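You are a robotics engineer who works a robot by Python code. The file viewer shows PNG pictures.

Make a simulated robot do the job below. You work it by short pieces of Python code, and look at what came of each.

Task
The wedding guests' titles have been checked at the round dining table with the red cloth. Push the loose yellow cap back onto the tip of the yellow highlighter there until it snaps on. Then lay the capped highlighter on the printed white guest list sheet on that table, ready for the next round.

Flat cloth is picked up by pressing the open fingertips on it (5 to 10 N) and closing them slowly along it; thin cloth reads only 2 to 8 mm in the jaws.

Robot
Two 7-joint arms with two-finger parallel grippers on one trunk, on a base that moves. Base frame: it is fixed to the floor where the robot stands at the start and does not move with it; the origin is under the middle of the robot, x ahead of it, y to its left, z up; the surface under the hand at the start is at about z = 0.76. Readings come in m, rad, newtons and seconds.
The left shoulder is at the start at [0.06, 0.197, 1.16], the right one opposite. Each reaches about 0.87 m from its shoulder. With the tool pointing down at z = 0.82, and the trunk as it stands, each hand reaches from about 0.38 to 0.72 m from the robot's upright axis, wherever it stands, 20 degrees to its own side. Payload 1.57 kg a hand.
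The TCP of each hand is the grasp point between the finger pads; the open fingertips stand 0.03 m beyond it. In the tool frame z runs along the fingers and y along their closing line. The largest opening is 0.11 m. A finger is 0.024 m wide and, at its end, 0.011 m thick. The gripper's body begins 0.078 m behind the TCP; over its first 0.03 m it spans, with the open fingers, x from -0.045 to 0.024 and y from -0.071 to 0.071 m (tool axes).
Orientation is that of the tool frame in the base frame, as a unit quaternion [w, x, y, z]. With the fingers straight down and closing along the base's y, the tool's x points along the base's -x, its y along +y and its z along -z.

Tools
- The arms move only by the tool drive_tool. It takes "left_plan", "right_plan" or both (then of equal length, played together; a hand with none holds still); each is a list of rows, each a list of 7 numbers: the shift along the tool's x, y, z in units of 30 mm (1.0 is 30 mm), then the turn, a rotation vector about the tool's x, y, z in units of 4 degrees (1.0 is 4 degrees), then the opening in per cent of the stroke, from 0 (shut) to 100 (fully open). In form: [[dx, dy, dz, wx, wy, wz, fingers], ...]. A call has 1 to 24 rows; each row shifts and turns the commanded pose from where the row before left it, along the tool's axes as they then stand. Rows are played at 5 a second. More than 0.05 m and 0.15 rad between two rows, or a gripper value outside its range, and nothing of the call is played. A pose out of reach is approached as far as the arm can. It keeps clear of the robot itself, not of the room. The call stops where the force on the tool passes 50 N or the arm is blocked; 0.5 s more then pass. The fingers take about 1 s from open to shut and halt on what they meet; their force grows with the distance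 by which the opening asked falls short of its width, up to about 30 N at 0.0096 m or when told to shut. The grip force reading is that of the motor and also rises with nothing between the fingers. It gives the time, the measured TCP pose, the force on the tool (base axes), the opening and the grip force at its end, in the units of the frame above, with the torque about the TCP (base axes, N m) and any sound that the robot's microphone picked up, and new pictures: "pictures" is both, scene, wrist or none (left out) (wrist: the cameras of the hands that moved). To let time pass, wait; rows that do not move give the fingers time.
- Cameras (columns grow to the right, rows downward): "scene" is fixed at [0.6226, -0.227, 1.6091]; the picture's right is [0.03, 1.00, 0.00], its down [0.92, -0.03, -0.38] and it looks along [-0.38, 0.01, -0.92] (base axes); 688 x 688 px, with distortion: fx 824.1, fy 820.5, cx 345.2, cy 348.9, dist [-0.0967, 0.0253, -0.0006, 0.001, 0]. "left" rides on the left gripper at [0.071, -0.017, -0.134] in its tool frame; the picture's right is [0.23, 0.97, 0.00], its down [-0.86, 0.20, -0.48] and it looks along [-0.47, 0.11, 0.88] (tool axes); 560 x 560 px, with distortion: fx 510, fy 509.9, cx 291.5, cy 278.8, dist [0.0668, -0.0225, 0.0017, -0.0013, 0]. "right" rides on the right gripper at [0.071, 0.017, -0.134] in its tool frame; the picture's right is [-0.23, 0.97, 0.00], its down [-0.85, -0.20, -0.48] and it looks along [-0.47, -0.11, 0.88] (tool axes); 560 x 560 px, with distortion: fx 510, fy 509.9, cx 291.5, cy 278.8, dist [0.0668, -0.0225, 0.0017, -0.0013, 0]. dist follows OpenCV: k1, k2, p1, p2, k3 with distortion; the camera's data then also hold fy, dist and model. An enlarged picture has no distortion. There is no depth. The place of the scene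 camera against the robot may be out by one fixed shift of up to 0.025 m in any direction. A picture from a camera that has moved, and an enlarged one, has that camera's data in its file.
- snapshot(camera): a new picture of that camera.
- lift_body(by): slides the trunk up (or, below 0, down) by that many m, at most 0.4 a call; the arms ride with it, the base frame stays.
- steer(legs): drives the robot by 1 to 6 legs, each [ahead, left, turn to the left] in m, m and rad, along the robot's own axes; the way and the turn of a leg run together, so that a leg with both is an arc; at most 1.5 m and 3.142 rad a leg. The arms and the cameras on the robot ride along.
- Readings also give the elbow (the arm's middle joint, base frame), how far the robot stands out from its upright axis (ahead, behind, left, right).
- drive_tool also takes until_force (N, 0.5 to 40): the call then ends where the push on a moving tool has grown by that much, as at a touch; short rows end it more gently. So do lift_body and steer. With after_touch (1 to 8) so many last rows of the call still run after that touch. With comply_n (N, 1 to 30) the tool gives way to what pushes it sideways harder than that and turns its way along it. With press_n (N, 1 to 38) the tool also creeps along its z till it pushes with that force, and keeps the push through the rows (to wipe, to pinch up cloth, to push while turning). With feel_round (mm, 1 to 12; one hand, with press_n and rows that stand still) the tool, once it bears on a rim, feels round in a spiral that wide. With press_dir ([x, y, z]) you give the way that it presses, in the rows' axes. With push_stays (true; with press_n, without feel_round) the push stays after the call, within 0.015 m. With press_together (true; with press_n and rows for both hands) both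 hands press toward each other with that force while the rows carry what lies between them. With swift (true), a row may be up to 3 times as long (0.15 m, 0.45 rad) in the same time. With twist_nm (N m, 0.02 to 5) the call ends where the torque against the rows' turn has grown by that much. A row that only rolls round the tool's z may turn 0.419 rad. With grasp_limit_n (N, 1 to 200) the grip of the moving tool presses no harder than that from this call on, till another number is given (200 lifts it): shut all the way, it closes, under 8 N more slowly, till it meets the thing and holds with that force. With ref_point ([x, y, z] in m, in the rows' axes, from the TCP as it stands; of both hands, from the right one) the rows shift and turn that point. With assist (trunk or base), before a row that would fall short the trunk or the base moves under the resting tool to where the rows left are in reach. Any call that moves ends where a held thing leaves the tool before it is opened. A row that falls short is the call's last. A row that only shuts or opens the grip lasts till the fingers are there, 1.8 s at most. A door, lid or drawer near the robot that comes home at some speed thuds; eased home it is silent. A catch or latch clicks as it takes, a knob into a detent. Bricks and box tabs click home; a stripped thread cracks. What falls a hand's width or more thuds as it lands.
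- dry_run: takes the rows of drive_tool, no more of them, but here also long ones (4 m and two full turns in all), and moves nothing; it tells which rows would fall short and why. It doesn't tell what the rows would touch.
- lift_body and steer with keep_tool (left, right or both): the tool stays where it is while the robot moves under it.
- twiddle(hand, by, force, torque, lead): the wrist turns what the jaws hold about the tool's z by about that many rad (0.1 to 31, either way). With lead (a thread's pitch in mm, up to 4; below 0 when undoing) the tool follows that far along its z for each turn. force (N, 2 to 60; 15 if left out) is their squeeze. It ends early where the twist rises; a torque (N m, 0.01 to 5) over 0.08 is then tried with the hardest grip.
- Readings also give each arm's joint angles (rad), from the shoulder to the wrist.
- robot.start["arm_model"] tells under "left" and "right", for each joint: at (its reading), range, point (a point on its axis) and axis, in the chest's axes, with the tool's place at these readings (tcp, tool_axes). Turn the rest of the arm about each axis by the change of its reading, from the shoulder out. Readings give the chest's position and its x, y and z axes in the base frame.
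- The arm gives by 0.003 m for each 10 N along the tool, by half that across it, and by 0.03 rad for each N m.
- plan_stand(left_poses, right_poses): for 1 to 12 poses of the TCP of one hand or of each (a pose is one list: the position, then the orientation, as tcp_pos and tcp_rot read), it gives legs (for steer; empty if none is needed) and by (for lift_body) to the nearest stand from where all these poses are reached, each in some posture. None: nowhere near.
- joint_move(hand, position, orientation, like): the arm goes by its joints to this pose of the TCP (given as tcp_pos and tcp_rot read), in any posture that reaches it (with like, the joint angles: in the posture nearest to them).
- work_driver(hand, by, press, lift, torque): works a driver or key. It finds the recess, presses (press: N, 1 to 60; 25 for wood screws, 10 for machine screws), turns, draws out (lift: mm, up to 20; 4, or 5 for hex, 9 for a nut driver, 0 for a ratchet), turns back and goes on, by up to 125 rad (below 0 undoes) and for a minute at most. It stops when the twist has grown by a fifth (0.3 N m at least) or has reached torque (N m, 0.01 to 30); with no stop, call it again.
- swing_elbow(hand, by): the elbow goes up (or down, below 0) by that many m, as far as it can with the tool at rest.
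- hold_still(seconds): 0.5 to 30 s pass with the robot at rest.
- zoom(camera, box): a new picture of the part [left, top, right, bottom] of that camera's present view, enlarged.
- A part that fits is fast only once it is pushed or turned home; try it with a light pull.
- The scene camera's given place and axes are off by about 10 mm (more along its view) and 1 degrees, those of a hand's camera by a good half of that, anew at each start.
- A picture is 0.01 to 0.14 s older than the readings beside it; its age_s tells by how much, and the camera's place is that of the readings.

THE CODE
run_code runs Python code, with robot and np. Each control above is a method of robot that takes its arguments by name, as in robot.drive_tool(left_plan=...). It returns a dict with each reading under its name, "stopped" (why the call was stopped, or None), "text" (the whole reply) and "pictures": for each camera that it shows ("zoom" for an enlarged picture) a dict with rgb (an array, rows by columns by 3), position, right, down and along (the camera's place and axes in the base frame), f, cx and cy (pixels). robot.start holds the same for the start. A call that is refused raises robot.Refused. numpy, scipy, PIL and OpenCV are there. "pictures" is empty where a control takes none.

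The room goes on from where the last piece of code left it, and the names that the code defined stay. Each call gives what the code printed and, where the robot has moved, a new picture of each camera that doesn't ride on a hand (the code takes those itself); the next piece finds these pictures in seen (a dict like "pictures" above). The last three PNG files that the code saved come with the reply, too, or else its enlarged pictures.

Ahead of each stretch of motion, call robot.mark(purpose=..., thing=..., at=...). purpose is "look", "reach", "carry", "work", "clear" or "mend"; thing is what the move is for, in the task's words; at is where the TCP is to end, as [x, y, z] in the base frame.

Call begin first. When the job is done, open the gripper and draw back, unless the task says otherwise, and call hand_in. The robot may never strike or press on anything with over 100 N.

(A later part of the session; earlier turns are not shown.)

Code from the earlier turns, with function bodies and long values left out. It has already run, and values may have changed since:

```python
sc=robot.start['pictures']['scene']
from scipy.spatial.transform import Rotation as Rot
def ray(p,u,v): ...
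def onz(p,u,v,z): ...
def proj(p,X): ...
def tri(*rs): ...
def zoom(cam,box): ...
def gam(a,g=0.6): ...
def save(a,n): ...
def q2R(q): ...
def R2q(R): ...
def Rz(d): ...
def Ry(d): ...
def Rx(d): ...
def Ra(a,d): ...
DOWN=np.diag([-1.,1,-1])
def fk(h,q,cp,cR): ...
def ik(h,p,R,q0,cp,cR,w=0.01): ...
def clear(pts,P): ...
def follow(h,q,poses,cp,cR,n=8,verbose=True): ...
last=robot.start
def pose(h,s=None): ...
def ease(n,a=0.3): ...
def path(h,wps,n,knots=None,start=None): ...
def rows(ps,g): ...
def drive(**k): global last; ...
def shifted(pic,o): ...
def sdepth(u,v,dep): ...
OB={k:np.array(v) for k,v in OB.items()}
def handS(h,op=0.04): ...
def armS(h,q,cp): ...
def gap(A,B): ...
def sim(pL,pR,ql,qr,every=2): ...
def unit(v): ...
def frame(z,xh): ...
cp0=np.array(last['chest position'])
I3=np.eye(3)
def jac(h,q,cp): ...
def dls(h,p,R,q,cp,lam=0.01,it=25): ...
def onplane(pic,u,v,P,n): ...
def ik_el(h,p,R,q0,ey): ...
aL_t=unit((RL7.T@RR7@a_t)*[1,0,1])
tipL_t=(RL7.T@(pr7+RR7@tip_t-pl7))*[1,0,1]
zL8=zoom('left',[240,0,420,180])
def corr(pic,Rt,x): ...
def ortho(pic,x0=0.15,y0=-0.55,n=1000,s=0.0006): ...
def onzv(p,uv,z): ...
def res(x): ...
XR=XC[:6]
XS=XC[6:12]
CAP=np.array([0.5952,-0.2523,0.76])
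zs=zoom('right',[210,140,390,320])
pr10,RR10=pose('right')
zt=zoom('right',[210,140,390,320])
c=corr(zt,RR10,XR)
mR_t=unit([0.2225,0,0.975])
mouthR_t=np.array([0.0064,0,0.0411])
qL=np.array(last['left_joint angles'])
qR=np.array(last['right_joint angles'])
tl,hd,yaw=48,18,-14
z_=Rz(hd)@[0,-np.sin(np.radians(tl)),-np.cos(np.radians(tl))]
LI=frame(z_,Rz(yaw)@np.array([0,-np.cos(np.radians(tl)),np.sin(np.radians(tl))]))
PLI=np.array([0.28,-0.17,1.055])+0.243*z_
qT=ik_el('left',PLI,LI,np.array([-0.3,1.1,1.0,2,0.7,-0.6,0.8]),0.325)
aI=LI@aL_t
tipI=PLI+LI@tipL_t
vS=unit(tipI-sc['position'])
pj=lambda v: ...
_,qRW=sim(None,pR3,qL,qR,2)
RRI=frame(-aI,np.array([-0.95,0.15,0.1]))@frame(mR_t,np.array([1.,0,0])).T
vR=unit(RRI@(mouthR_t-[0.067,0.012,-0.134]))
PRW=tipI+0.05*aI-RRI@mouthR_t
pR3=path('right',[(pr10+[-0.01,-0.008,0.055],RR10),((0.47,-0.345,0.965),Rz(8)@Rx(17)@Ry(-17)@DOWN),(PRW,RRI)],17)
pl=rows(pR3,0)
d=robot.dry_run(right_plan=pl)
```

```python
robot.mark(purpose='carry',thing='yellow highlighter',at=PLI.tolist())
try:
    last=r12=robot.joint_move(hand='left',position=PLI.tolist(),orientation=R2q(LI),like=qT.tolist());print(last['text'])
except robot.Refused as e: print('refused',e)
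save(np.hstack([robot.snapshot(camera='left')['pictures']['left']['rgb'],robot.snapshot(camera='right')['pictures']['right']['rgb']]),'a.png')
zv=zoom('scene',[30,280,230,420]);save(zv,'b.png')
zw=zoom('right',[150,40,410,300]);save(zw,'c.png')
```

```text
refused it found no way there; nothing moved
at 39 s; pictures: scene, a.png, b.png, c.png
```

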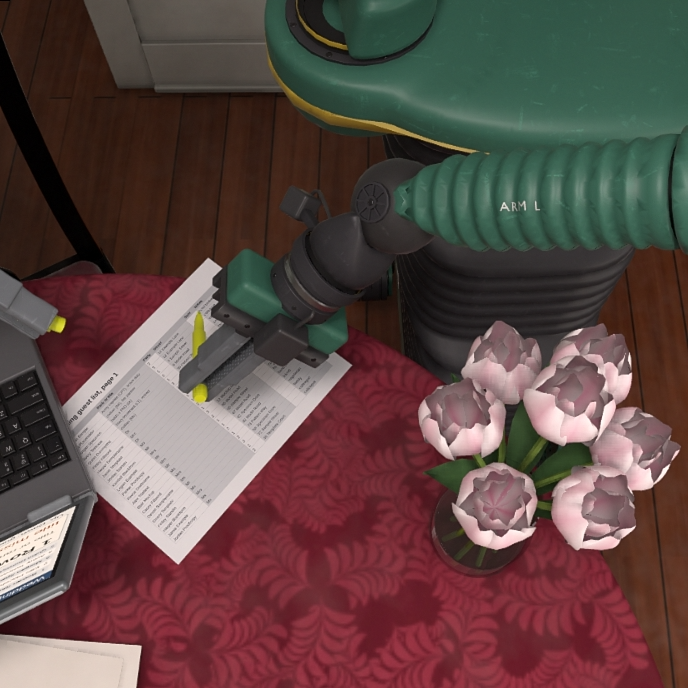

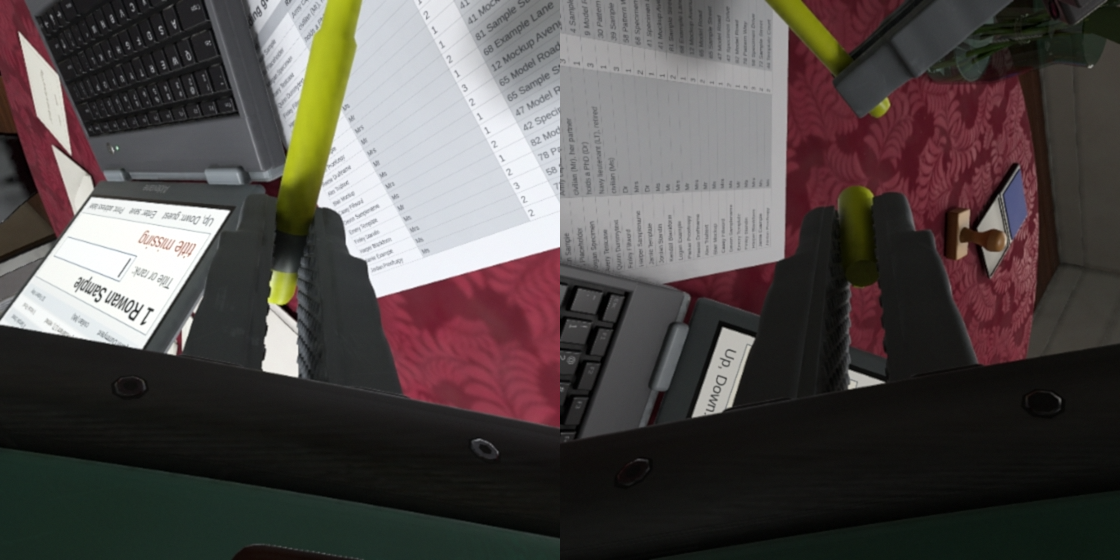

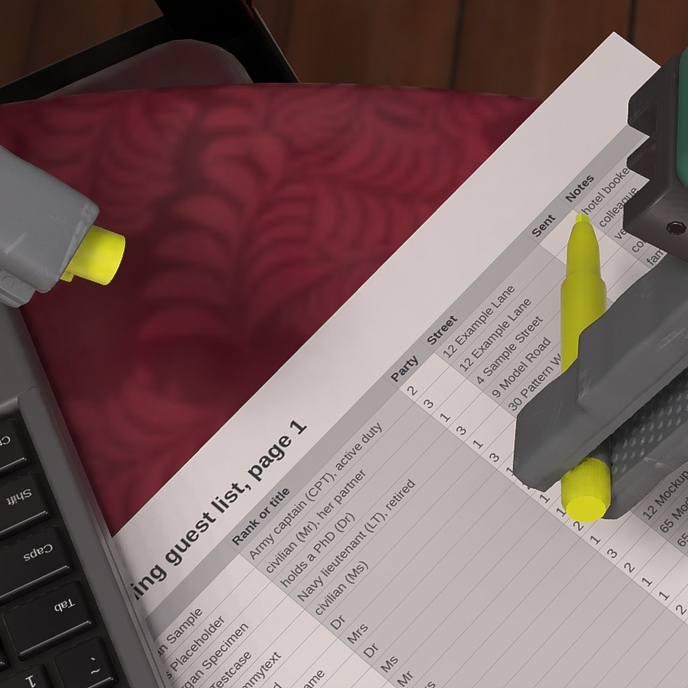

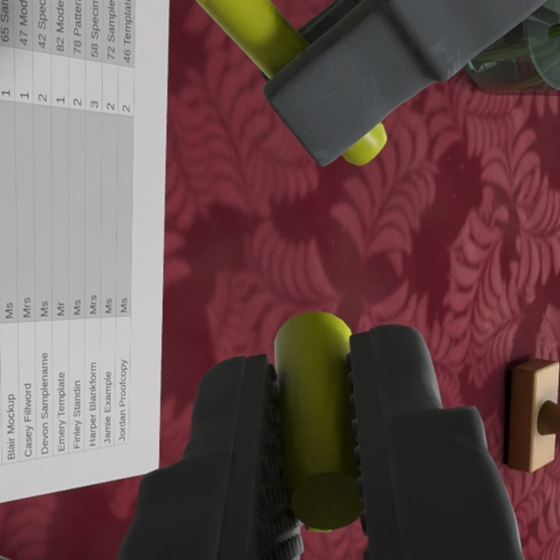

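```python
qL=np.array(last['left_joint angles']);qR=np.array(last['right_joint angles'])
B=armS('right',qR,cp0);pr11,RR11=pose('right');capS=np.r_[pr11+RR11@mouthR_t,0.008][None];B=np.vstack([B,capS])
def lpose(W,tl,hd,yaw):
    z_=Rz(hd)@[0,-np.sin(np.radians(tl)),-np.cos(np.radians(tl))]
    L_=frame(z_,Rz(yaw)@np.array([0,-np.cos(np.radians(tl)),np.sin(np.radians(tl))]))
    return np.array(W)+0.243*z_,L_
print(robot.dry_run(left_plan=rows(path('left',[(PLI,LI)],16),0))['text'])
for W,tl,hd,yaw,ex in(([0.28,-0.17,1.055],48,18,-14,0.325),([0.28,-0.17,1.08],48,25,-25,0.345),([0.28,-0.16,1.11],45,28,-25,0.345),([0.285,-0.19,1.09],40,28,-25,0.345),([0.275,-0.13,1.13],45,25,-25,0.345)):
    P_,L_=lpose(W,tl,hd,yaw);q_=ik_el('left',P_,L_,np.array([-0.3,1.1,1.0,2,0.7,-0.6,0.8]),ex);o=[]
    for s in np.linspace(0,1,13):
        q=qL+s*(q_-qL);P,Q,pts=fk('left',q,cp0,I3);A=armS('left',q,cp0);T=np.r_[P+Q@tipL_t,0.005][None]
        o.append((gap(A,B),gap(T,B),gap(A[:-8],OB['chest']),gap(A,OB['flowers']),P[2]))
    print(W,tl,hd,yaw,q_.round(2),np.min(o,0),P_,L_@aL_t)
```

```text
left hand would fall short: row 12, 13, 14, 15 (row 12: the arm would meet the robot's body; short by 0.001 m and 0.122 rad; another posture of the arm reaches the last pose; with assist the robot looks for a place from which the rows are in reach)
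[0.28, -0.17, 1.055] 48 18 -14 [-0.38  1.17  0.84  1.81  0.5  -0.47  1.48] [0.073  0.0321 0.0265 0.0401 0.8736] [ 0.3358 -0.3417  0.8924] [-0.1243 -0.7638  0.6333]
[0.28, -0.17, 1.08] 48 25 -25 [-0.25  1.27  1.06  1.83  0.71 -0.66  1.03] [0.0345 0.0117 0.0266 0.0401 0.8863] [ 0.3563 -0.3337  0.9174] [-0.2023 -0.7939  0.5734]
[0.28, -0.16, 1.11] 45 28 -25 [-0.19  1.21  1.12  1.89  0.87 -0.72  0.88] [0.0315 0.0179 0.0281 0.0401 0.8922] [ 0.3607 -0.3117  0.9382] [-0.2075 -0.8324  0.5138]
[0.285, -0.19, 1.09] 40 28 -25 [-0.27  1.31  1.12  1.75  0.99 -0.74  0.66] [0.0154 0.0049 0.0292 0.0401 0.8897] [ 0.3583 -0.3279  0.9039] [-0.2424 -0.868   0.4334]
[0.275, -0.13, 1.13] 45 25 -25 [-0.1   1.15  1.17  2.02  0.88 -0.69  0.88] [0.056  0.0492 0.027  0.0401 0.8943] [ 0.3476 -0.2857  0.9582] [-0.2224 -0.8208  0.5261]
at 39 s; pictures: scene
```

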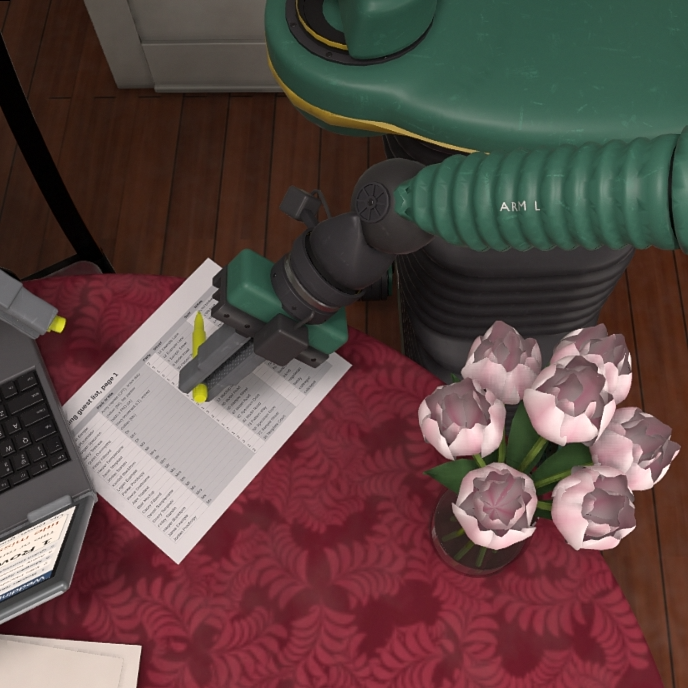

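```python
OB['chair']=np.array([[-0.08+0.45*t,-0.64-0.89*t,z,0.03] for t in np.linspace(0,0.4,6) for z in(0.85,0.92,1.0)])
def runL(pp,q):
    worst=np.array([1,1,1.]);mx=0;m6=9
    for p_,R_ in pp[1:]:
        q,e=dls('left',p_,R_,q,cp0);A=armS('left',q,cp0)
        worst=np.minimum(worst,[gap(A,OB['flowers']),gap(A[:-8],OB['chest']),1-e]);mx=max(mx,q[6]);m6=min(m6,q[5])
    return q,worst,mx,m6
out=[]
for W in([0.31,-0.2,1.13],[0.32,-0.19,1.17],[0.335,-0.19,1.21]):
  for tl in(22,30,38):
    for hd in(-5,-20,-32):
      for yaw in(-30,-40,-50):
        P_,L_=lpose(W,tl,hd,yaw)
        q,worst,mx,m6=runL(path('left',[(P_,L_)],10),qL.copy())
        if mx<2.88: print(W,tl,hd,yaw,q.round(2),worst[:2].round(3),'%.2f %.2f'%(mx,m6),(L_@aL_t).round(2),'Rwrist',(P_+L_@(tipL_t+0.29*aL_t)).round(2))
```

```text
1.38  1.3   1.67 -1.31  0.63  2.73] [0.04  0.062] 2.73 0.56 [-0.53 -0.67  0.52] Rwrist [ 0.05 -0.61  1.12]
[0.31, -0.2, 1.13] 38 -20 -50 [-0.22  1.36  1.28  1.67 -1.29  0.61  2.58] [0.04  0.062] 2.60 0.54 [-0.63 -0.59  0.49] Rwrist [ 0.01 -0.58  1.11]
[0.31, -0.2, 1.13] 38 -32 -30 [-0.21  1.4   1.32  1.67 -1.13  0.68  2.71] [0.041 0.054] 2.71 0.57 [-0.42 -0.73  0.54] Rwrist [ 0.06 -0.62  1.13]
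[0.31, -0.2, 1.13] 38 -32 -40 [-0.21  1.39  1.31  1.67 -1.12  0.68  2.57] [0.041 0.055] 2.59 0.54 [-0.53 -0.65  0.54] Rwrist [ 0.02 -0.59  1.13]
[0.31, -0.2, 1.13] 38 -32 -50 [-0.21  1.38  1.3   1.67 -1.1   0.67  2.42] [0.041 0.057] 2.59 0.52 [-0.64 -0.56  0.53] Rwrist [-0.02 -0.55  1.12]
[0.32, -0.19, 1.17] 22 -5 -40 [-0.18  1.23  1.28  1.69 -1.3   0.87  2.72] [0.041 0.062] 2.72 0.61 [-0.6  -0.77  0.23] Rwrist [ 0.08 -0.58  1.02]
[0.32, -0.19, 1.17] 22 -5 -50 [-0.19  1.21  1.25  1.69 -1.27  0.85  2.55] [0.041 0.062] 2.60 0.60 [-0.72 -0.67  0.2 ] Rwrist [ 0.04 -0.55  1.  ]
[0.32, -0.19, 1.17] 22 -20 -30 [-0.17  1.26  1.3   1.69 -1.21  0.9   2.81] [0.042 0.062] 2.81 0.61 [-0.47 -0.83  0.29] Rwrist [ 0.1  -0.6   1.04]
[0.32, -0.19, 1.17] 22 -20 -40 [-0.18  1.24  1.28  1.69 -1.18  0.88  2.64] [0.042 0.061] 2.64 0.60 [-0.61 -0.75  0.27] Rwrist [ 0.05 -0.57  1.03]
[0.32, -0.19, 1.17] 22 -20 -50 [-0.19  1.22  1.26  1.69 -1.16  0.86  2.46] [0.041 0.06 ] 2.59 0.60 [-0.73 -0.64  0.25] Rwrist [ 0.01 -0.53  1.02]
[0.32, -0.19, 1.17] 22 -32 -30 [-0.17  1.26  1.3   1.69 -1.11  0.93  2.75] [0.042 0.06 ] 2.75 0.61 [-0.48 -0.83  0.29] Rwrist [ 0.08 -0.59  1.04]
[0.32, -0.19, 1.17] 22 -32 -40 [-0.18  1.24  1.28  1.69 -1.09  0.91  2.58] [0.042 0.06 ] 2.59 0.60 [-0.61 -0.74  0.29] Rwrist [ 0.03 -0.56  1.04]
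[0.32, -0.19, 1.17] 22 -32 -50 [-0.19  1.22  1.27  1.69 -1.07  0.89  2.4 ] [0.042 0.059] 2.59 0.59 [-0.73 -0.63  0.28] Rwrist [-0.01 -0.52  1.03]
[0.32, -0.19, 1.17] 30 -5 -40 [-0.17  1.26  1.31  1.69 -1.37  0.77  2.79] [0.041 0.062] 2.79 0.60 [-0.56 -0.75  0.36] Rwrist [ 0.09 -0.61  1.08]
[0.32, -0.19, 1.17] 30 -5 -50 [-0.18  1.24  1.29  1.69 -1.34  0.75  2.64] [0.041 0.062] 2.64 0.60 [-0.68 -0.67  0.32] Rwrist [ 0.05 -0.58  1.06]
[0.32, -0.19, 1.17] 30 -20 -30 [-0.17  1.29  1.33  1.69 -1.21  0.8   2.81] [0.041 0.062] 2.81 0.60 [-0.45 -0.79  0.42] Rwrist [ 0.1  -0.62  1.1 ]
[0.32, -0.19, 1.17] 30 -20 -40 [-0.17  1.27  1.32  1.69 -1.19  0.78  2.65] [0.041 0.062] 2.65 0.59 [-0.57 -0.71  0.4 ] Rwrist [ 0.05 -0.59  1.1 ]
[0.32, -0.19, 1.17] 30 -20 -50 [-0.18  1.25  1.3   1.69 -1.17  0.76  2.49] [0.041 0.061] 2.59 0.57 [-0.69 -0.62  0.37] Rwrist [ 0.01 -0.55  1.08]
[0.32, -0.19, 1.17] 30 -32 -30 [-0.17  1.29  1.34  1.69 -1.08  0.83  2.72] [0.042 0.061] 2.72 0.60 [-0.45 -0.78  0.42] Rwrist [ 0.07 -0.6   1.1 ]
[0.32, -0.19, 1.17] 30 -32 -40 [-0.17  1.28  1.32  1.69 -1.06  0.82  2.56] [0.042 0.06 ] 2.59 0.58 [-0.58 -0.7   0.42] Rwrist [ 0.03 -0.57  1.1 ]
[0.32, -0.19, 1.17] 30 -32 -50 [-0.17  1.26  1.31  1.69 -1.04  0.81  2.4 ] [0.042 0.06 ] 2.59 0.56 [-0.69 -0.6   0.4 ] Rwrist [-0.02 -0.53  1.1 ]
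[0.32, -0.19, 1.17] 38 -5 -40 [-0.16  1.3   1.34  1.69 -1.45  0.67  2.88] [0.04  0.063] 2.88 0.59 [-0.52 -0.71  0.48] Rwrist [ 0.11 -0.63  1.15]
[0.32, -0.19, 1.17] 38 -5 -50 [-0.17  1.27  1.32  1.69 -1.42  0.64  2.75] [0.04  0.063] 2.75 0.57 [-0.62 -0.65  0.44] Rwrist [ 0.07 -0.6   1.13]
[0.32, -0.19, 1.17] 38 -20 -30 [-0.16  1.31  1.36  1.69 -1.21  0.68  2.81] [0.041 0.062] 2.81 0.57 [-0.41 -0.73  0.54] Rwrist [ 0.11 -0.63  1.17]
[0.32, -0.19, 1.17] 38 -20 -40 [-0.16  1.3   1.35  1.69 -1.19  0.67  2.67] [0.041 0.062] 2.67 0.55 [-0.53 -0.67  0.52] Rwrist [ 0.06 -0.6   1.16]
[0.32, -0.19, 1.17] 38 -20 -50 [-0.17  1.29  1.34  1.69 -1.17  0.66  2.53] [0.041 0.062] 2.59 0.53 [-0.63 -0.59  0.49] Rwrist [ 0.02 -0.57  1.15]
[0.32, -0.19, 1.17] 38 -32 -30 [-0.16  1.32  1.37  1.69 -1.03  0.73  2.67] [0.042 0.061] 2.67 0.56 [-0.42 -0.73  0.54] Rwrist [ 0.07 -0.61  1.17]
[0.32, -0.19, 1.17] 38 -32 -40 [-0.16  1.31  1.36  1.69 -1.02  0.73  2.53] [0.042 0.061] 2.59 0.54 [-0.53 -0.65  0.54] Rwrist [ 0.03 -0.58  1.17]
[0.32, -0.19, 1.17] 38 -32 -50 [-0.16  1.31  1.35  1.69 -1.01  0.72  2.39] [0.042 0.061] 2.59 0.51 [-0.64 -0.56  0.53] Rwrist [-0.01 -0.54  1.16]
[0.335, -0.19, 1.21] 22 -5 -30 [-0.16  1.19  1.34  1.64 -1.21  0.95  2.79] [0.042 0.062] 2.79 0.61 [-0.47 -0.85  0.26] Rwrist [ 0.15 -0.61  1.07]
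[0.335, -0.19, 1.21] 22 -5 -40 [-0.17  1.16  1.31  1.64 -1.18  0.93  2.62] [0.042 0.062] 2.62 0.60 [-0.6  -0.77  0.23] Rwrist [ 0.1  -0.58  1.06]
[0.335, -0.19, 1.21] 22 -5 -50 [-0.17  1.14  1.29  1.64 -1.15  0.91  2.45] [0.041 0.062] 2.59 0.60 [-0.72 -0.67  0.2 ] Rwrist [ 0.05 -0.55  1.04]
[0.335, -0.19, 1.21] 22 -20 -30 [-0.16  1.19  1.34  1.64 -1.09  0.96  2.72] [0.042 0.062] 2.72 0.61 [-0.47 -0.83  0.29] Rwrist [ 0.12 -0.6   1.08]
[0.335, -0.19, 1.21] 22 -20 -40 [-0.16  1.17  1.32  1.64 -1.07  0.94  2.55] [0.042 0.062] 2.59 0.60 [-0.61 -0.75  0.27] Rwrist [ 0.07 -0.57  1.07]
[0.335, -0.19, 1.21] 22 -20 -50 [-0.17  1.15  1.3   1.64 -1.05  0.93  2.38] [0.042 0.062] 2.59 0.58 [-0.73 -0.64  0.25] Rwrist [ 0.02 -0.53  1.06]
[0.335, -0.19, 1.21] 22 -32 -30 [-0.16  1.19  1.34  1.64 -1.01  0.99  2.67] [0.043 0.061] 2.67 0.60 [-0.48 -0.83  0.29] Rwrist [ 0.1  -0.59  1.08]
[0.335, -0.19, 1.21] 22 -32 -40 [-0.16  1.17  1.32  1.64 -0.99  0.98  2.5 ] [0.042 0.061] 2.59 0.60 [-0.61 -0.74  0.29] Rwrist [ 0.05 -0.56  1.08]
[0.335, -0.19, 1.21] 22 -32 -50 [-0.17  1.16  1.31  1.64 -0.97  0.97  2.33] [0.042 0.061] 2.59 0.57 [-0.73 -0.63  0.28] Rwrist [ 0.   -0.52  1.07]
[0.335, -0.19, 1.21] 30 -5 -30 [-0.15  1.22  1.37  1.64 -1.26  0.84  2.84] [0.041 0.063] 2.84 0.60 [-0.44 -0.81  0.39] Rwrist [ 0.16 -0.63  1.13]
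[0.335, -0.19, 1.21] 30 -5 -40 [-0.16  1.2   1.35  1.64 -1.23  0.82  2.69] [0.041 0.063] 2.69 0.60 [-0.56 -0.75  0.36] Rwrist [ 0.11 -0.61  1.12]
[0.335, -0.19, 1.21] 30 -5 -50 [-0.16  1.18  1.33  1.64 -1.21  0.8   2.53] [0.041 0.063] 2.59 0.58 [-0.68 -0.67  0.32] Rwrist [ 0.06 -0.58  1.1 ]
[0.335, -0.19, 1.21] 30 -20 -30 [-0.15  1.22  1.37  1.64 -1.09  0.86  2.72] [0.042 0.062] 2.72 0.60 [-0.45 -0.79  0.42] Rwrist [ 0.12 -0.62  1.14]
[0.335, -0.19, 1.21] 30 -20 -40 [-0.15  1.21  1.36  1.64 -1.07  0.84  2.57] [0.042 0.062] 2.59 0.58 [-0.57 -0.71  0.4 ] Rwrist [ 0.07 -0.59  1.14]
[0.335, -0.19, 1.21] 30 -20 -50 [-0.16  1.19  1.35  1.64 -1.05  0.83  2.41] [0.042 0.062] 2.59 0.56 [-0.69 -0.62  0.37] Rwrist [ 0.03 -0.55  1.12]
[0.335, -0.19, 1.21] 30 -32 -30 [-0.15  1.22  1.38  1.64 -0.97  0.9   2.65] [0.043 0.061] 2.65 0.59 [-0.45 -0.78  0.42] Rwrist [ 0.09 -0.6   1.14]
[0.335, -0.19, 1.21] 30 -32 -40 [-0.15  1.21  1.37  1.64 -0.95  0.89  2.49] [0.042 0.061] 2.59 0.57 [-0.58 -0.7   0.42] Rwrist [ 0.04 -0.57  1.14]
[0.335, -0.19, 1.21] 30 -32 -50 [-0.16  1.2   1.36  1.64 -0.94  0.88  2.33] [0.042 0.061] 2.59 0.54 [-0.69 -0.6   0.4 ] Rwrist [-0.   -0.53  1.14]
[0.335, -0.19, 1.21] 38 -5 -40 [-0.15  1.23  1.38  1.64 -1.29  0.71  2.76] [0.041 0.063] 2.76 0.57 [-0.52 -0.71  0.48] Rwrist [ 0.12 -0.63  1.19]
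[0.335, -0.19, 1.21] 38 -5 -50 [-0.15  1.21  1.36  1.64 -1.27  0.69  2.63] [0.041 0.063] 2.63 0.55 [-0.62 -0.65  0.44] Rwrist [ 0.08 -0.6   1.17]
[0.335, -0.19, 1.21] 38 -20 -30 [-0.15  1.25  1.4   1.64 -1.08  0.75  2.72] [0.042 0.062] 2.72 0.56 [-0.41 -0.73  0.54] Rwrist [ 0.12 -0.63  1.21]
[0.335, -0.19, 1.21] 38 -20 -40 [-0.15  1.24  1.39  1.64 -1.06  0.74  2.58] [0.041 0.062] 2.59 0.54 [-0.53 -0.67  0.52] Rwrist [ 0.08 -0.6   1.2 ]
[0.335, -0.19, 1.21] 38 -20 -50 [-0.15  1.23  1.39  1.64 -1.05  0.73  2.44] [0.041 0.062] 2.59 0.52 [-0.63 -0.59  0.49] Rwrist [ 0.03 -0.57  1.19]
[0.335, -0.19, 1.21] 38 -32 -30 [-0.14  1.26  1.41  1.64 -0.92  0.81  2.61] [0.042 0.062] 2.61 0.55 [-0.42 -0.73  0.54] Rwrist [ 0.09 -0.61  1.21]
[0.335, -0.19, 1.21] 38 -32 -40 [-0.15  1.25  1.41  1.64 -0.91  0.8   2.46] [0.042 0.061] 2.59 0.53 [-0.53 -0.65  0.54] Rwrist [ 0.04 -0.58  1.21]
[0.335, -0.19, 1.21] 38 -32 -50 [-0.15  1.25  1.4   1.64 -0.91  0.8   2.32] [0.042 0.061] 2.58 0.50 [-0.64 -0.56  0.53] Rwrist [ 0.   -0.54  1.2 ]
at 39 s; pictures: none, as the robot has not moved
```

```python
PLI,LI=lpose([0.335,-0.19,1.19],33,-12,-35)
aI=LI@aL_t;tipI=PLI+LI@tipL_t;vS=unit(tipI-sc['position']);print(PLI,aI,tipI,proj(corr(sc,I3,XS),tipI))
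for xh in([-0.85,0.2,-0.4],[-0.85,0.4,-0.2],[-0.8,0.55,0.0]):
    RRI=frame(-aI,np.array(xh))@frame(mR_t,np.array([1.,0,0])).T
    vR=unit(RRI@(mouthR_t-[0.067,0.012,-0.134]));print('scene to axis',np.degrees(np.arccos(-vS@aI)),'views',np.degrees(np.arccos(pj(vS)@pj(vR))),'turn',np.degrees(Rot.from_matrix(RRI@RR11.T).magnitude()))
    PRI=tipI+0.016*aI-RRI@mouthR_t
    pL4=path('left',[(PLI,LI)],14);pR4=path('right',[(PRI,RRI)],14)
    sim(pL4,pR4,qL,qR,4)
    print([round(float(np.linalg.norm(a[0]+a[1]@tipL_t-b[0]-b[1]@mouthR_t)),3) for a,b in zip(pL4,pR4)])
    pR5=path('right',[(PRI-0.047*aI,RRI)],4,start=pR4[-1])
    print(robot.dry_run(left_plan=rows(pL4,0)+[[0]*7]*4,right_plan=rows(pR4,0)+rows(pR5,0))['text'])
```

```text
[ 0.3075 -0.3195  0.9862] [-0.4935 -0.7507  0.4391] [ 0.2582 -0.4021  1.0102] [133.472  230.2555]
scene to axis 93.83463066441695 views 130.7243113895619 turn 32.63579161417738
4 L {'flowers': 0.054, 'laptop': 0.152, 'chest': 0.076, 'chair': 0.423} R {'flowers': 0.289, 'laptop': 0.179, 'chest': 0.246, 'chair': 0.203} LR 0.098 0.135 err 0.000 0.000
8 L {'flowers': 0.067, 'laptop': 0.17, 'chest': 0.114, 'chair': 0.435} R {'flowers': 0.286, 'laptop': 0.207, 'chest': 0.21, 'chair': 0.158} LR 0.100 0.147 err 0.000 0.000
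12 L {'flowers': 0.062, 'laptop': 0.189, 'chest': 0.113, 'chair': 0.445} R {'flowers': 0.287, 'laptop': 0.236, 'chest': 0.178, 'chair': 0.121} LR 0.110 0.164 err 0.000 0.000
14 L {'flowers': 0.061, 'laptop': 0.194, 'chest': 0.115, 'chair': 0.442} R {'flowers': 0.288, 'laptop': 0.242, 'chest': 0.173, 'chair': 0.114} LR 0.110 0.161 err 0.000 0.000
ql [-0.15  1.3   1.4   1.64 -1.28  0.81  2.75] [0.3529 0.1172 1.2378] qr [ 1.99  0.81  0.53  1.93  0.51  1.41 -1.59] [-0.0241 -0.4301  1.3535]
[0.163, 0.16, 0.153, 0.143, 0.13, 0.116, 0.101, 0.087, 0.072, 0.058, 0.043, 0.03, 0.02, 0.017, 0.016]
every row is in reach
scene to axis 93.83463066441695 views 114.16669091374105 turn 24.582067959368786
4 L {'flowers': 0.054, 'laptop': 0.152, 'chest': 0.076, 'chair': 0.423} R {'flowers': 0.289, 'laptop': 0.18, 'chest': 0.248, 'chair': 0.205} LR 0.098 0.135 err 0.000 0.000
8 L {'flowers': 0.067, 'laptop': 0.17, 'chest': 0.114, 'chair': 0.435} R {'flowers': 0.285, 'laptop': 0.211, 'chest': 0.214, 'chair': 0.163} LR 0.100 0.147 err 0.000 0.000
12 L {'flowers': 0.062, 'laptop': 0.189, 'chest': 0.113, 'chair': 0.445} R {'flowers': 0.286, 'laptop': 0.241, 'chest': 0.182, 'chair': 0.131} LR 0.110 0.164 err 0.000 0.000
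14 L {'flowers': 0.061, 'laptop': 0.194, 'chest': 0.115, 'chair': 0.442} R {'flowers': 0.287, 'laptop': 0.247, 'chest': 0.176, 'chair': 0.123} LR 0.112 0.161 err 0.000 0.000
ql [-0.15  1.3   1.4   1.64 -1.28  0.81  2.75] [0.3529 0.1172 1.2378] qr [ 1.94  0.73  0.46  1.98  0.56  1.38 -1.36] [-0.0092 -0.4193  1.3713]
[0.163, 0.16, 0.153, 0.143, 0.13, 0.116, 0.101, 0.087, 0.072, 0.057, 0.043, 0.03, 0.02, 0.017, 0.016]
every row is in reach
scene to axis 93.83463066441695 views 99.29316172413971 turn 25.51499574259527
4 L {'flowers': 0.054, 'laptop': 0.152, 'chest': 0.076, 'chair': 0.423} R {'flowers': 0.289, 'laptop': 0.181, 'chest': 0.249, 'chair': 0.206} LR 0.099 0.135 err 0.000 0.000
8 L {'flowers': 0.067, 'laptop': 0.17, 'chest': 0.114, 'chair': 0.435} R {'flowers': 0.285, 'laptop': 0.214, 'chest': 0.217, 'chair': 0.169} LR 0.099 0.147 err 0.000 0.000
12 L {'flowers': 0.062, 'laptop': 0.189, 'chest': 0.113, 'chair': 0.445} R {'flowers': 0.286, 'laptop': 0.247, 'chest': 0.184, 'chair': 0.141} LR 0.108 0.164 err 0.000 0.000
14 L {'flowers': 0.061, 'laptop': 0.194, 'chest': 0.115, 'chair': 0.442} R {'flowers': 0.286, 'laptop': 0.253, 'chest': 0.178, 'chair': 0.134} LR 0.111 0.161 err 0.000 0.000
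ql [-0.15  1.3   1.4   1.64 -1.28  0.81  2.75] [0.3529 0.1172 1.2378] qr [ 1.89  0.67  0.39  2.01  0.59  1.36 -1.13] [ 0.0055 -0.4094  1.3853]
[0.163, 0.16, 0.153, 0.143, 0.13, 0.116, 0.101, 0.087, 0.072, 0.057, 0.043, 0.03, 0.02, 0.017, 0.016]
every row is in reach
at 39 s; pictures: scene
```

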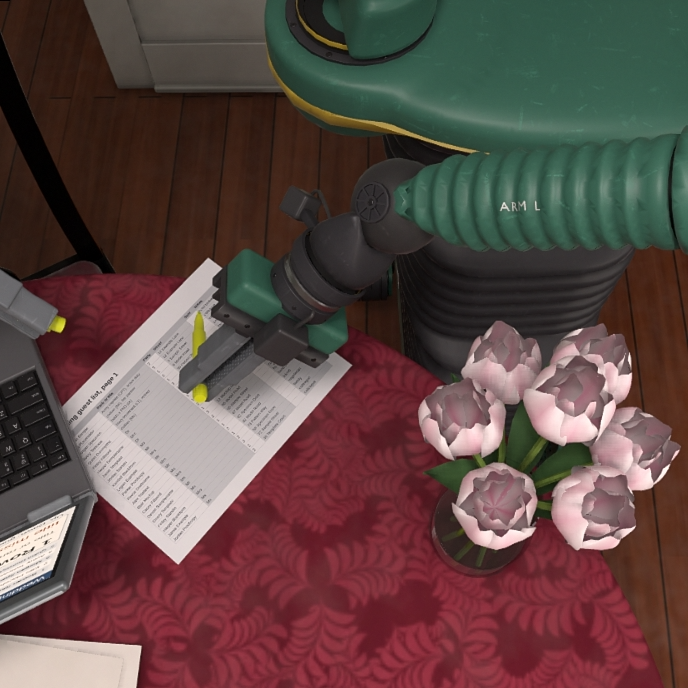

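```python
robot.mark(purpose='carry',thing='loose yellow cap',at=PRI.tolist())
r12=drive(left_plan=rows(pL4,0),right_plan=rows(pR4,0),pictures='both')
def look():
    global zv,zw,zx
    zv=zoom('scene',[85,175,205,295]);zw=zoom('right',[200,100,380,280]);zx=zoom('left',[240,0,420,180])
    save(zv,'a.png');save(gam(zw['rgb'],0.7),'b.png');save(np.hstack([zL8['rgb'],zx['rgb']]),'c.png')
def rel():
    pl_,RL_=pose('left');pr_,RR_=pose('right');Fm=RR_@frame(mR_t,np.array([1.,0,0]))
    return Fm.T@(pl_+RL_@tipL_t-pr_-RR_@mouthR_t),-Fm.T@RL_@aL_t
look();print(rel())
```

```text
time_s: 42.0
left_tcp_pos: [0.3069, -0.319, 0.987]
left_tcp_rot: [-0.188, -0.473, 0.834, -0.213]
left_wrist_force: [0.4, 1.3, 0.0]
left_moment: [0.0, -0.02, 0.01]
left_opening: 0.0112
left_grasp_force: 30.5
left_joint angles: [-0.148, 1.248, 1.356, 1.658, -1.223, 0.764, 2.745]
left_elbow: [0.3473, 0.1177, 1.2542]
right_tcp_pos: [0.2275, -0.4435, 1.0344]
right_tcp_rot: [0.24, 0.302, 0.789, 0.478]
right_wrist_force: [0.0, 0.3, -0.8]
right_moment: [0.0, 0.01, 0.03]
right_opening: 0.0114
right_grasp_force: 29.9
right_joint angles: [1.89, 0.66, 0.393, 2.009, 0.592, 1.37, -1.141]
right_elbow: [0.0031, -0.4079, 1.3865]
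left joints allow a turn about the tool's z of: [5.76, -0.873]
right joints allow a turn about the tool's z of: [4.538, -2.094]
trunk travel left (down, up): [-0.656, 0.334]
robot x, y, heading: [-0.0001, -0.0007, -0.004]
stands out: [0.423, 0.291, 0.271, 0.655]
chest position: [0.0018, -0.002, 1.1584]
chest axes: [[1.0, 0.0, -0.0011], [0.0, 1.0, 0.0027], [0.0011, -0.0027, 1.0]]
(array([0.0004, 0.0015, 0.015 ]), array([ 0.0048, -0.003 ,  1.    ]))
at 42 s; pictures: scene, a.png, b.png, c.png
```

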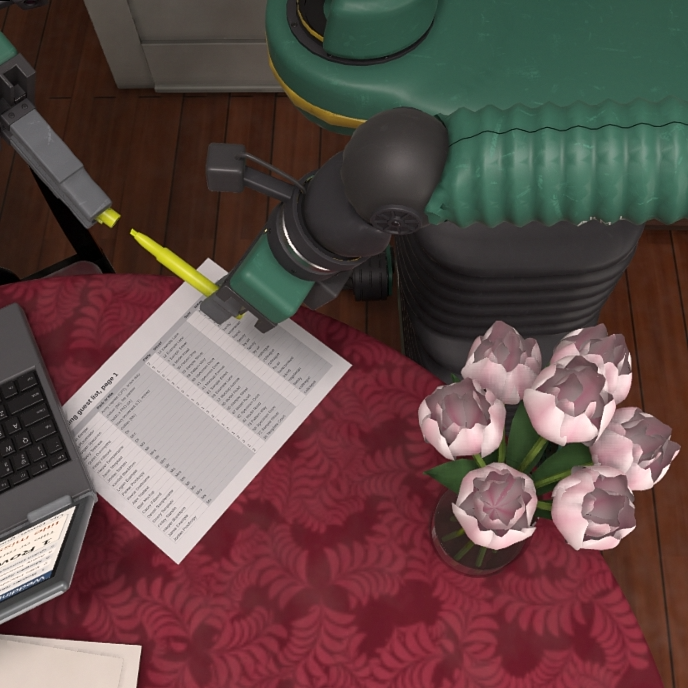

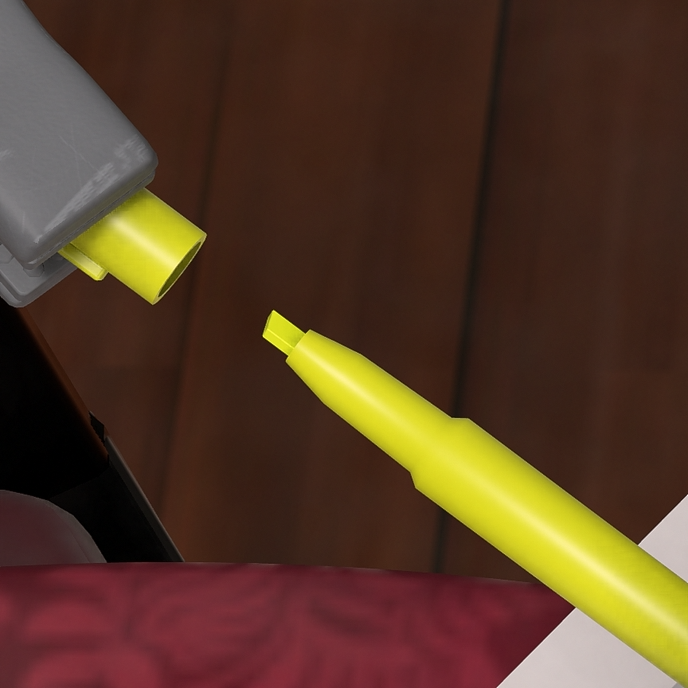

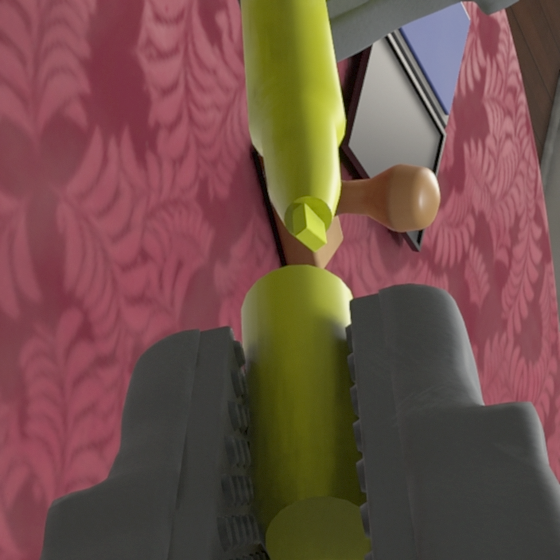

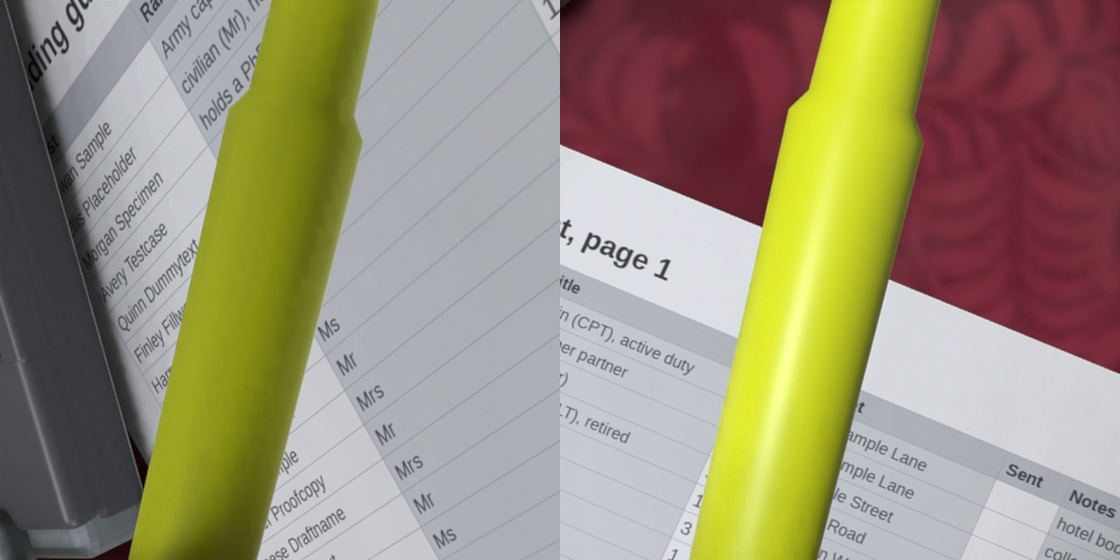

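```python
from scipy.ndimage import map_coordinates
def yel(pic):
    a=pic['rgb'].astype(float);return (a[:,:,1]-a[:,:,2])/(a[:,:,1]+a[:,:,2]+12)-1.5*np.maximum(0,a[:,:,0]-a[:,:,1])/(a[:,:,0]+10)
def midline(pic,A,B,half=70,n=12,th=0.1):
    Y=yel(pic);A=np.array(A,float);B=np.array(B,float);d=unit(B-A);nn=np.array([-d[1],d[0]]);t=np.arange(-half,half,0.25);C=[];W=[]
    for s in np.linspace(0,1,n):
        c=A+s*(B-A);P=c+t[:,None]*nn;y=map_coordinates(Y,[P[:,1],P[:,0]],order=1)>th
        i=j=len(t)//2
        while i>0 and y[i]: i-=1
        while j<len(t)-1 and y[j]: j+=1
        C.append(c+nn*(t[i]+t[j])/2);W.append(t[j]-t[i])
    C=np.array(C);s=np.linspace(0,1,n);k=np.polyfit(s,C,1);print('w',np.round(W,1))
    return k[1],k[0]+k[1]
pr12,RR12=pose('right');Fm=RR12@frame(mR_t,np.array([1.,0,0]));mouth=pr12+RR12@mouthR_t
cS=corr(zv,I3,XS);cW=corr(zw,RR12,XR)
capS_=midline(zv,(143,242),(168,260));neckS=midline(zv,(350,384),(420,436));barS=midline(zv,(455,462),(590,561))
capW=midline(zw,(297,312),(298,322),n=4,th=0.05);neckW=midline(zw,(305,195),(302,160),n=6);barW=midline(zw,(297,120),(286,10),n=8)
print(capS_,neckS,barS,capW,neckW,barW)
def through(c,uv,X):
    o,d=ray(c,*uv);return shifted(c,(X-o)-((X-o)@d)*d)
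cS=through(cS,(181,269.5),mouth);cW=through(cW,(297.5,314),mouth)
def plane(c,A,B):
    o,d1=ray(c,*A);_,d2=ray(c,*B);n=unit(np.cross(d1,d2));return Fm.T@n,n@(o-mouth)
print('cap in scene',plane(cS,*capS_),'cap in wrist',plane(cW,(297.5,314),(318,539)))
n1,d1=plane(cS,neckS[0],barS[1]);n2,d2=plane(cW,(309,217),barW[1])
off=np.linalg.solve([n1[:2],n2[:2]],[d1,d2]);ax=unit(np.cross(n1,n2));ax*=np.sign(ax[2]);print('offset',off,'axis',ax)
print('cone',Fm.T@(tri(ray(cS,297.5,345),ray(cW,309,217))[0]-mouth))
for uv in[(268,323),(431,445),(441.5,453)]: print(Fm.T@(onplane(cS,*uv,mouth+Fm[:,1]*off[1],Fm[:,1])-mouth))
```

```text
w [91.5 91.5 91.5 91.8 91.2 91.2 91.5 91.2 91.  91.2 91.5 91.5]
w [64.8 65.5 66.  66.5 66.8 67.  67.5 68.  68.5 69.  69.5 69.8]
w [90.  90.  89.8 89.8 89.8 89.8 89.5 89.5 89.2 89.2 88.2 87.8]
w [112.  109.2 110.  109.2]
w [68.8 64.  66.2 73.  75.  78.2]
w [ 97.5  96.2  92.2  90.   91.   89.5 102.   86.5]
(array([142.9934, 242.0091]), array([167.6535, 260.4812])) (array([349.7821, 384.2933]), array([419.6588, 436.4593])) (array([454.4863, 462.7004]), array([588.912 , 562.4836])) (array([298.7413, 311.8259]), array([297.8756, 322.0124])) (array([304.6323, 195.0315]), array([302.3262, 159.972 ])) (array([296.9896, 120.001 ]), array([287.5029,   9.8497]))
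cap in scene (array([-0.9538, -0.3005,  0.0013]), np.float64(0.00011571648358652651)) cap in wrist (array([ 0.1337, -0.991 ,  0.0086]), np.float64(-7.233256649369995e-17))
offset [0.0006 0.0026] axis [0.0007 0.0123 0.9999]
cone [0.0008 0.0028 0.0199]
[0.0007 0.0026 0.0146]
[0.0007 0.0026 0.0438]
[0.0007 0.0026 0.0457]
at 42 s; pictures: none, as the robot has not moved
```

```python
Ft=frame(mR_t,np.array([1.,0,0]))
def crow(d,g=0): return [float(x) for x in Ft@np.array(d)/0.03]+[0,0,0,g]
robot.mark(purpose='work',thing='loose yellow cap',at=(pr12+Fm@[0.0006,0.0025,0.0445]).tolist())
r13=drive(right_plan=[crow(np.array([0.0006,0.0025,0.0135])*w) for w in(0.2,0.3,0.3,0.2)])
look();print(rel())
```

```text
time_s: 43.1
left_tcp_pos: [0.307, -0.319, 0.987]
left_tcp_rot: [-0.188, -0.472, 0.835, -0.213]
left_wrist_force: [0.0, -0.3, -0.1]
left_moment: [-0.01, -0.02, 0.0]
left_opening: 0.0112
left_grasp_force: 30.3
left_joint angles: [-0.148, 1.246, 1.356, 1.658, -1.225, 0.763, 2.745]
left_elbow: [0.3473, 0.1177, 1.2542]
right_tcp_pos: [0.235, -0.4332, 1.0309]
right_tcp_rot: [0.24, 0.3, 0.79, 0.479]
right_wrist_force: [0.6, 1.1, -0.7]
right_moment: [-0.02, 0.02, 0.01]
right_opening: 0.0114
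right_grasp_force: 30.1
right_joint angles: [1.881, 0.651, 0.401, 2.051, 0.609, 1.333, -1.154]
right_elbow: [0.009, -0.4072, 1.3876]
right joints allow a turn about the tool's z of: [4.538, -2.094]
trunk travel left (down, up): [-0.656, 0.334]
robot x, y, heading: [-0.0001, -0.0007, -0.004]
stands out: [0.423, 0.291, 0.271, 0.644]
chest position: [0.002, -0.0019, 1.1584]
chest axes: [[1.0, 0.0, -0.0013], [0.0, 1.0, 0.0026], [0.0013, -0.0026, 1.0]]
(array([ 0.001 , -0.001 ,  0.0021]), array([-0.0008, -0.0033,  1.    ]))
at 43 s; pictures: scene, a.png, b.png, c.png
```

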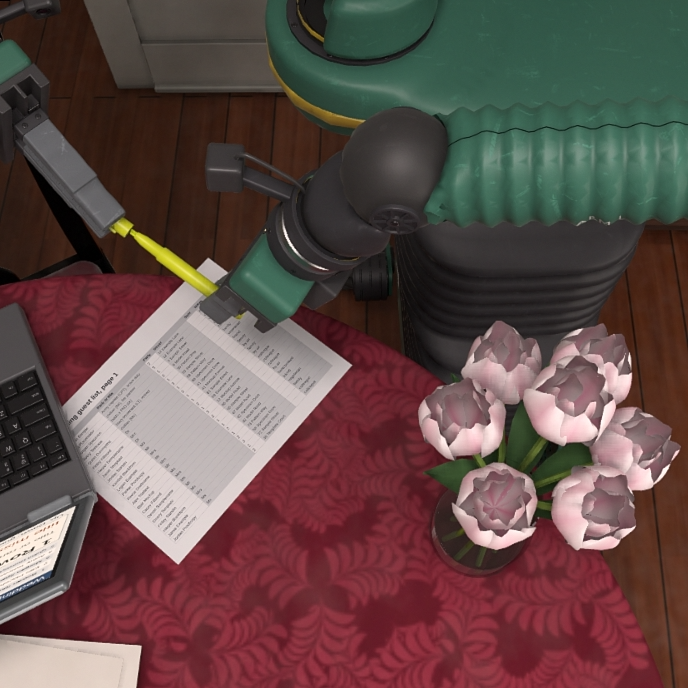

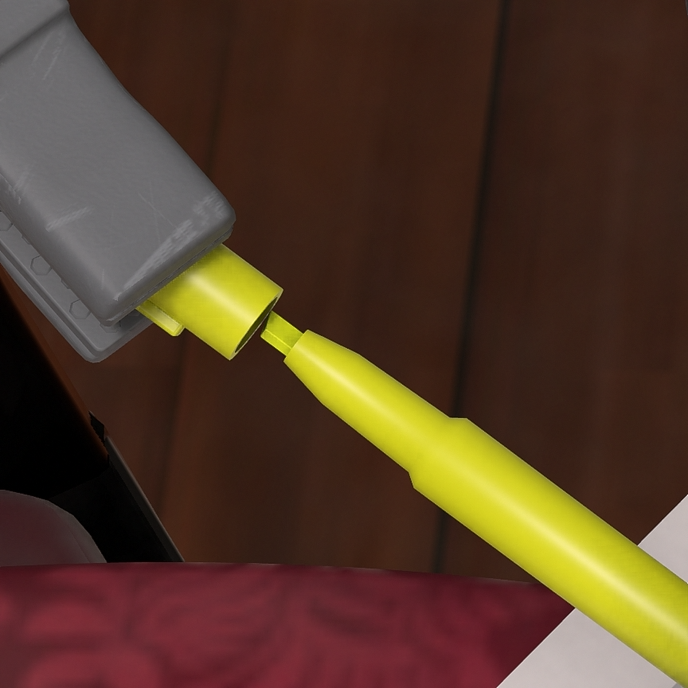

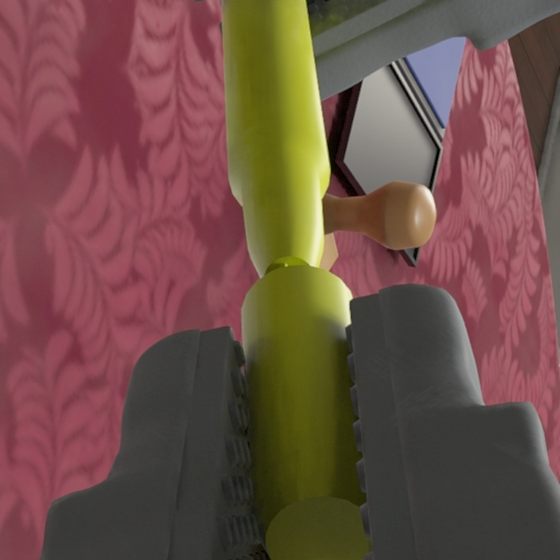

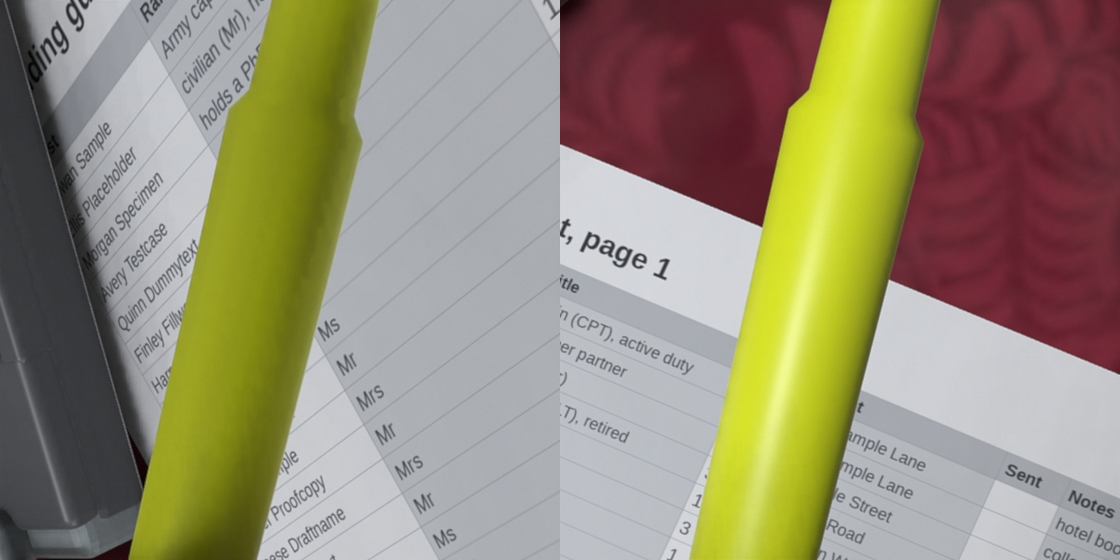

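```python
pl=[crow([0.0004,-0.00015,0.003])]*3+[crow([0,0,0.003])]*4+[crow([0,0,0.002])]*2+[crow([0,0,0.0012])]*8
r14=drive(right_plan=pl,until_force=6)
look();print(rel())
Fm=pose('right')[1]@Ft;print(Fm.T@last['right_wrist_force'],Fm.T@last['left_wrist_force'])
```

```text
time_s: 47.1
left_tcp_pos: [0.307, -0.3186, 0.9865]
left_tcp_rot: [-0.186, -0.471, 0.836, -0.21]
left_wrist_force: [0.0, 0.5, 0.0]
left_moment: [-0.02, 0.01, -0.04]
left_opening: 0.0112
left_grasp_force: 30.3
left_joint angles: [-0.148, 1.246, 1.356, 1.656, -1.222, 0.768, 2.74]
left_elbow: [0.3473, 0.1177, 1.2542]
right_tcp_pos: [0.248, -0.4087, 1.0171]
right_tcp_rot: [0.24, 0.302, 0.789, 0.478]
right_wrist_force: [0.4, -1.4, -0.5]
right_moment: [-0.02, 0.03, -0.01]
right_opening: 0.0114
right_grasp_force: 29.5
right_joint angles: [1.864, 0.654, 0.414, 2.14, 0.642, 1.244, -1.196]
right_elbow: [0.0119, -0.4046, 1.387]
right joints allow a turn about the tool's z of: [4.538, -2.094]
trunk travel left (down, up): [-0.656, 0.334]
robot x, y, heading: [-0.0001, -0.0007, -0.004]
stands out: [0.424, 0.291, 0.271, 0.621]
chest position: [0.0019, -0.0019, 1.1584]
chest axes: [[1.0, 0.0, -0.0013], [0.0, 1.0, 0.0026], [0.0013, -0.0026, 1.0]]
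stopped in row 17 (right hand): the force on the tool changed by as much as was asked; the commanded pose now lies on the row's line, as far along as the tool got
(array([-0.0011, -0.0016, -0.0281]), array([0.0008, 0.004 , 1.    ]))
[-1.111  -0.8555 -0.6354] [0.2764 0.1803 0.3756]
at 47 s; pictures: scene, a.png, b.png, c.png
```

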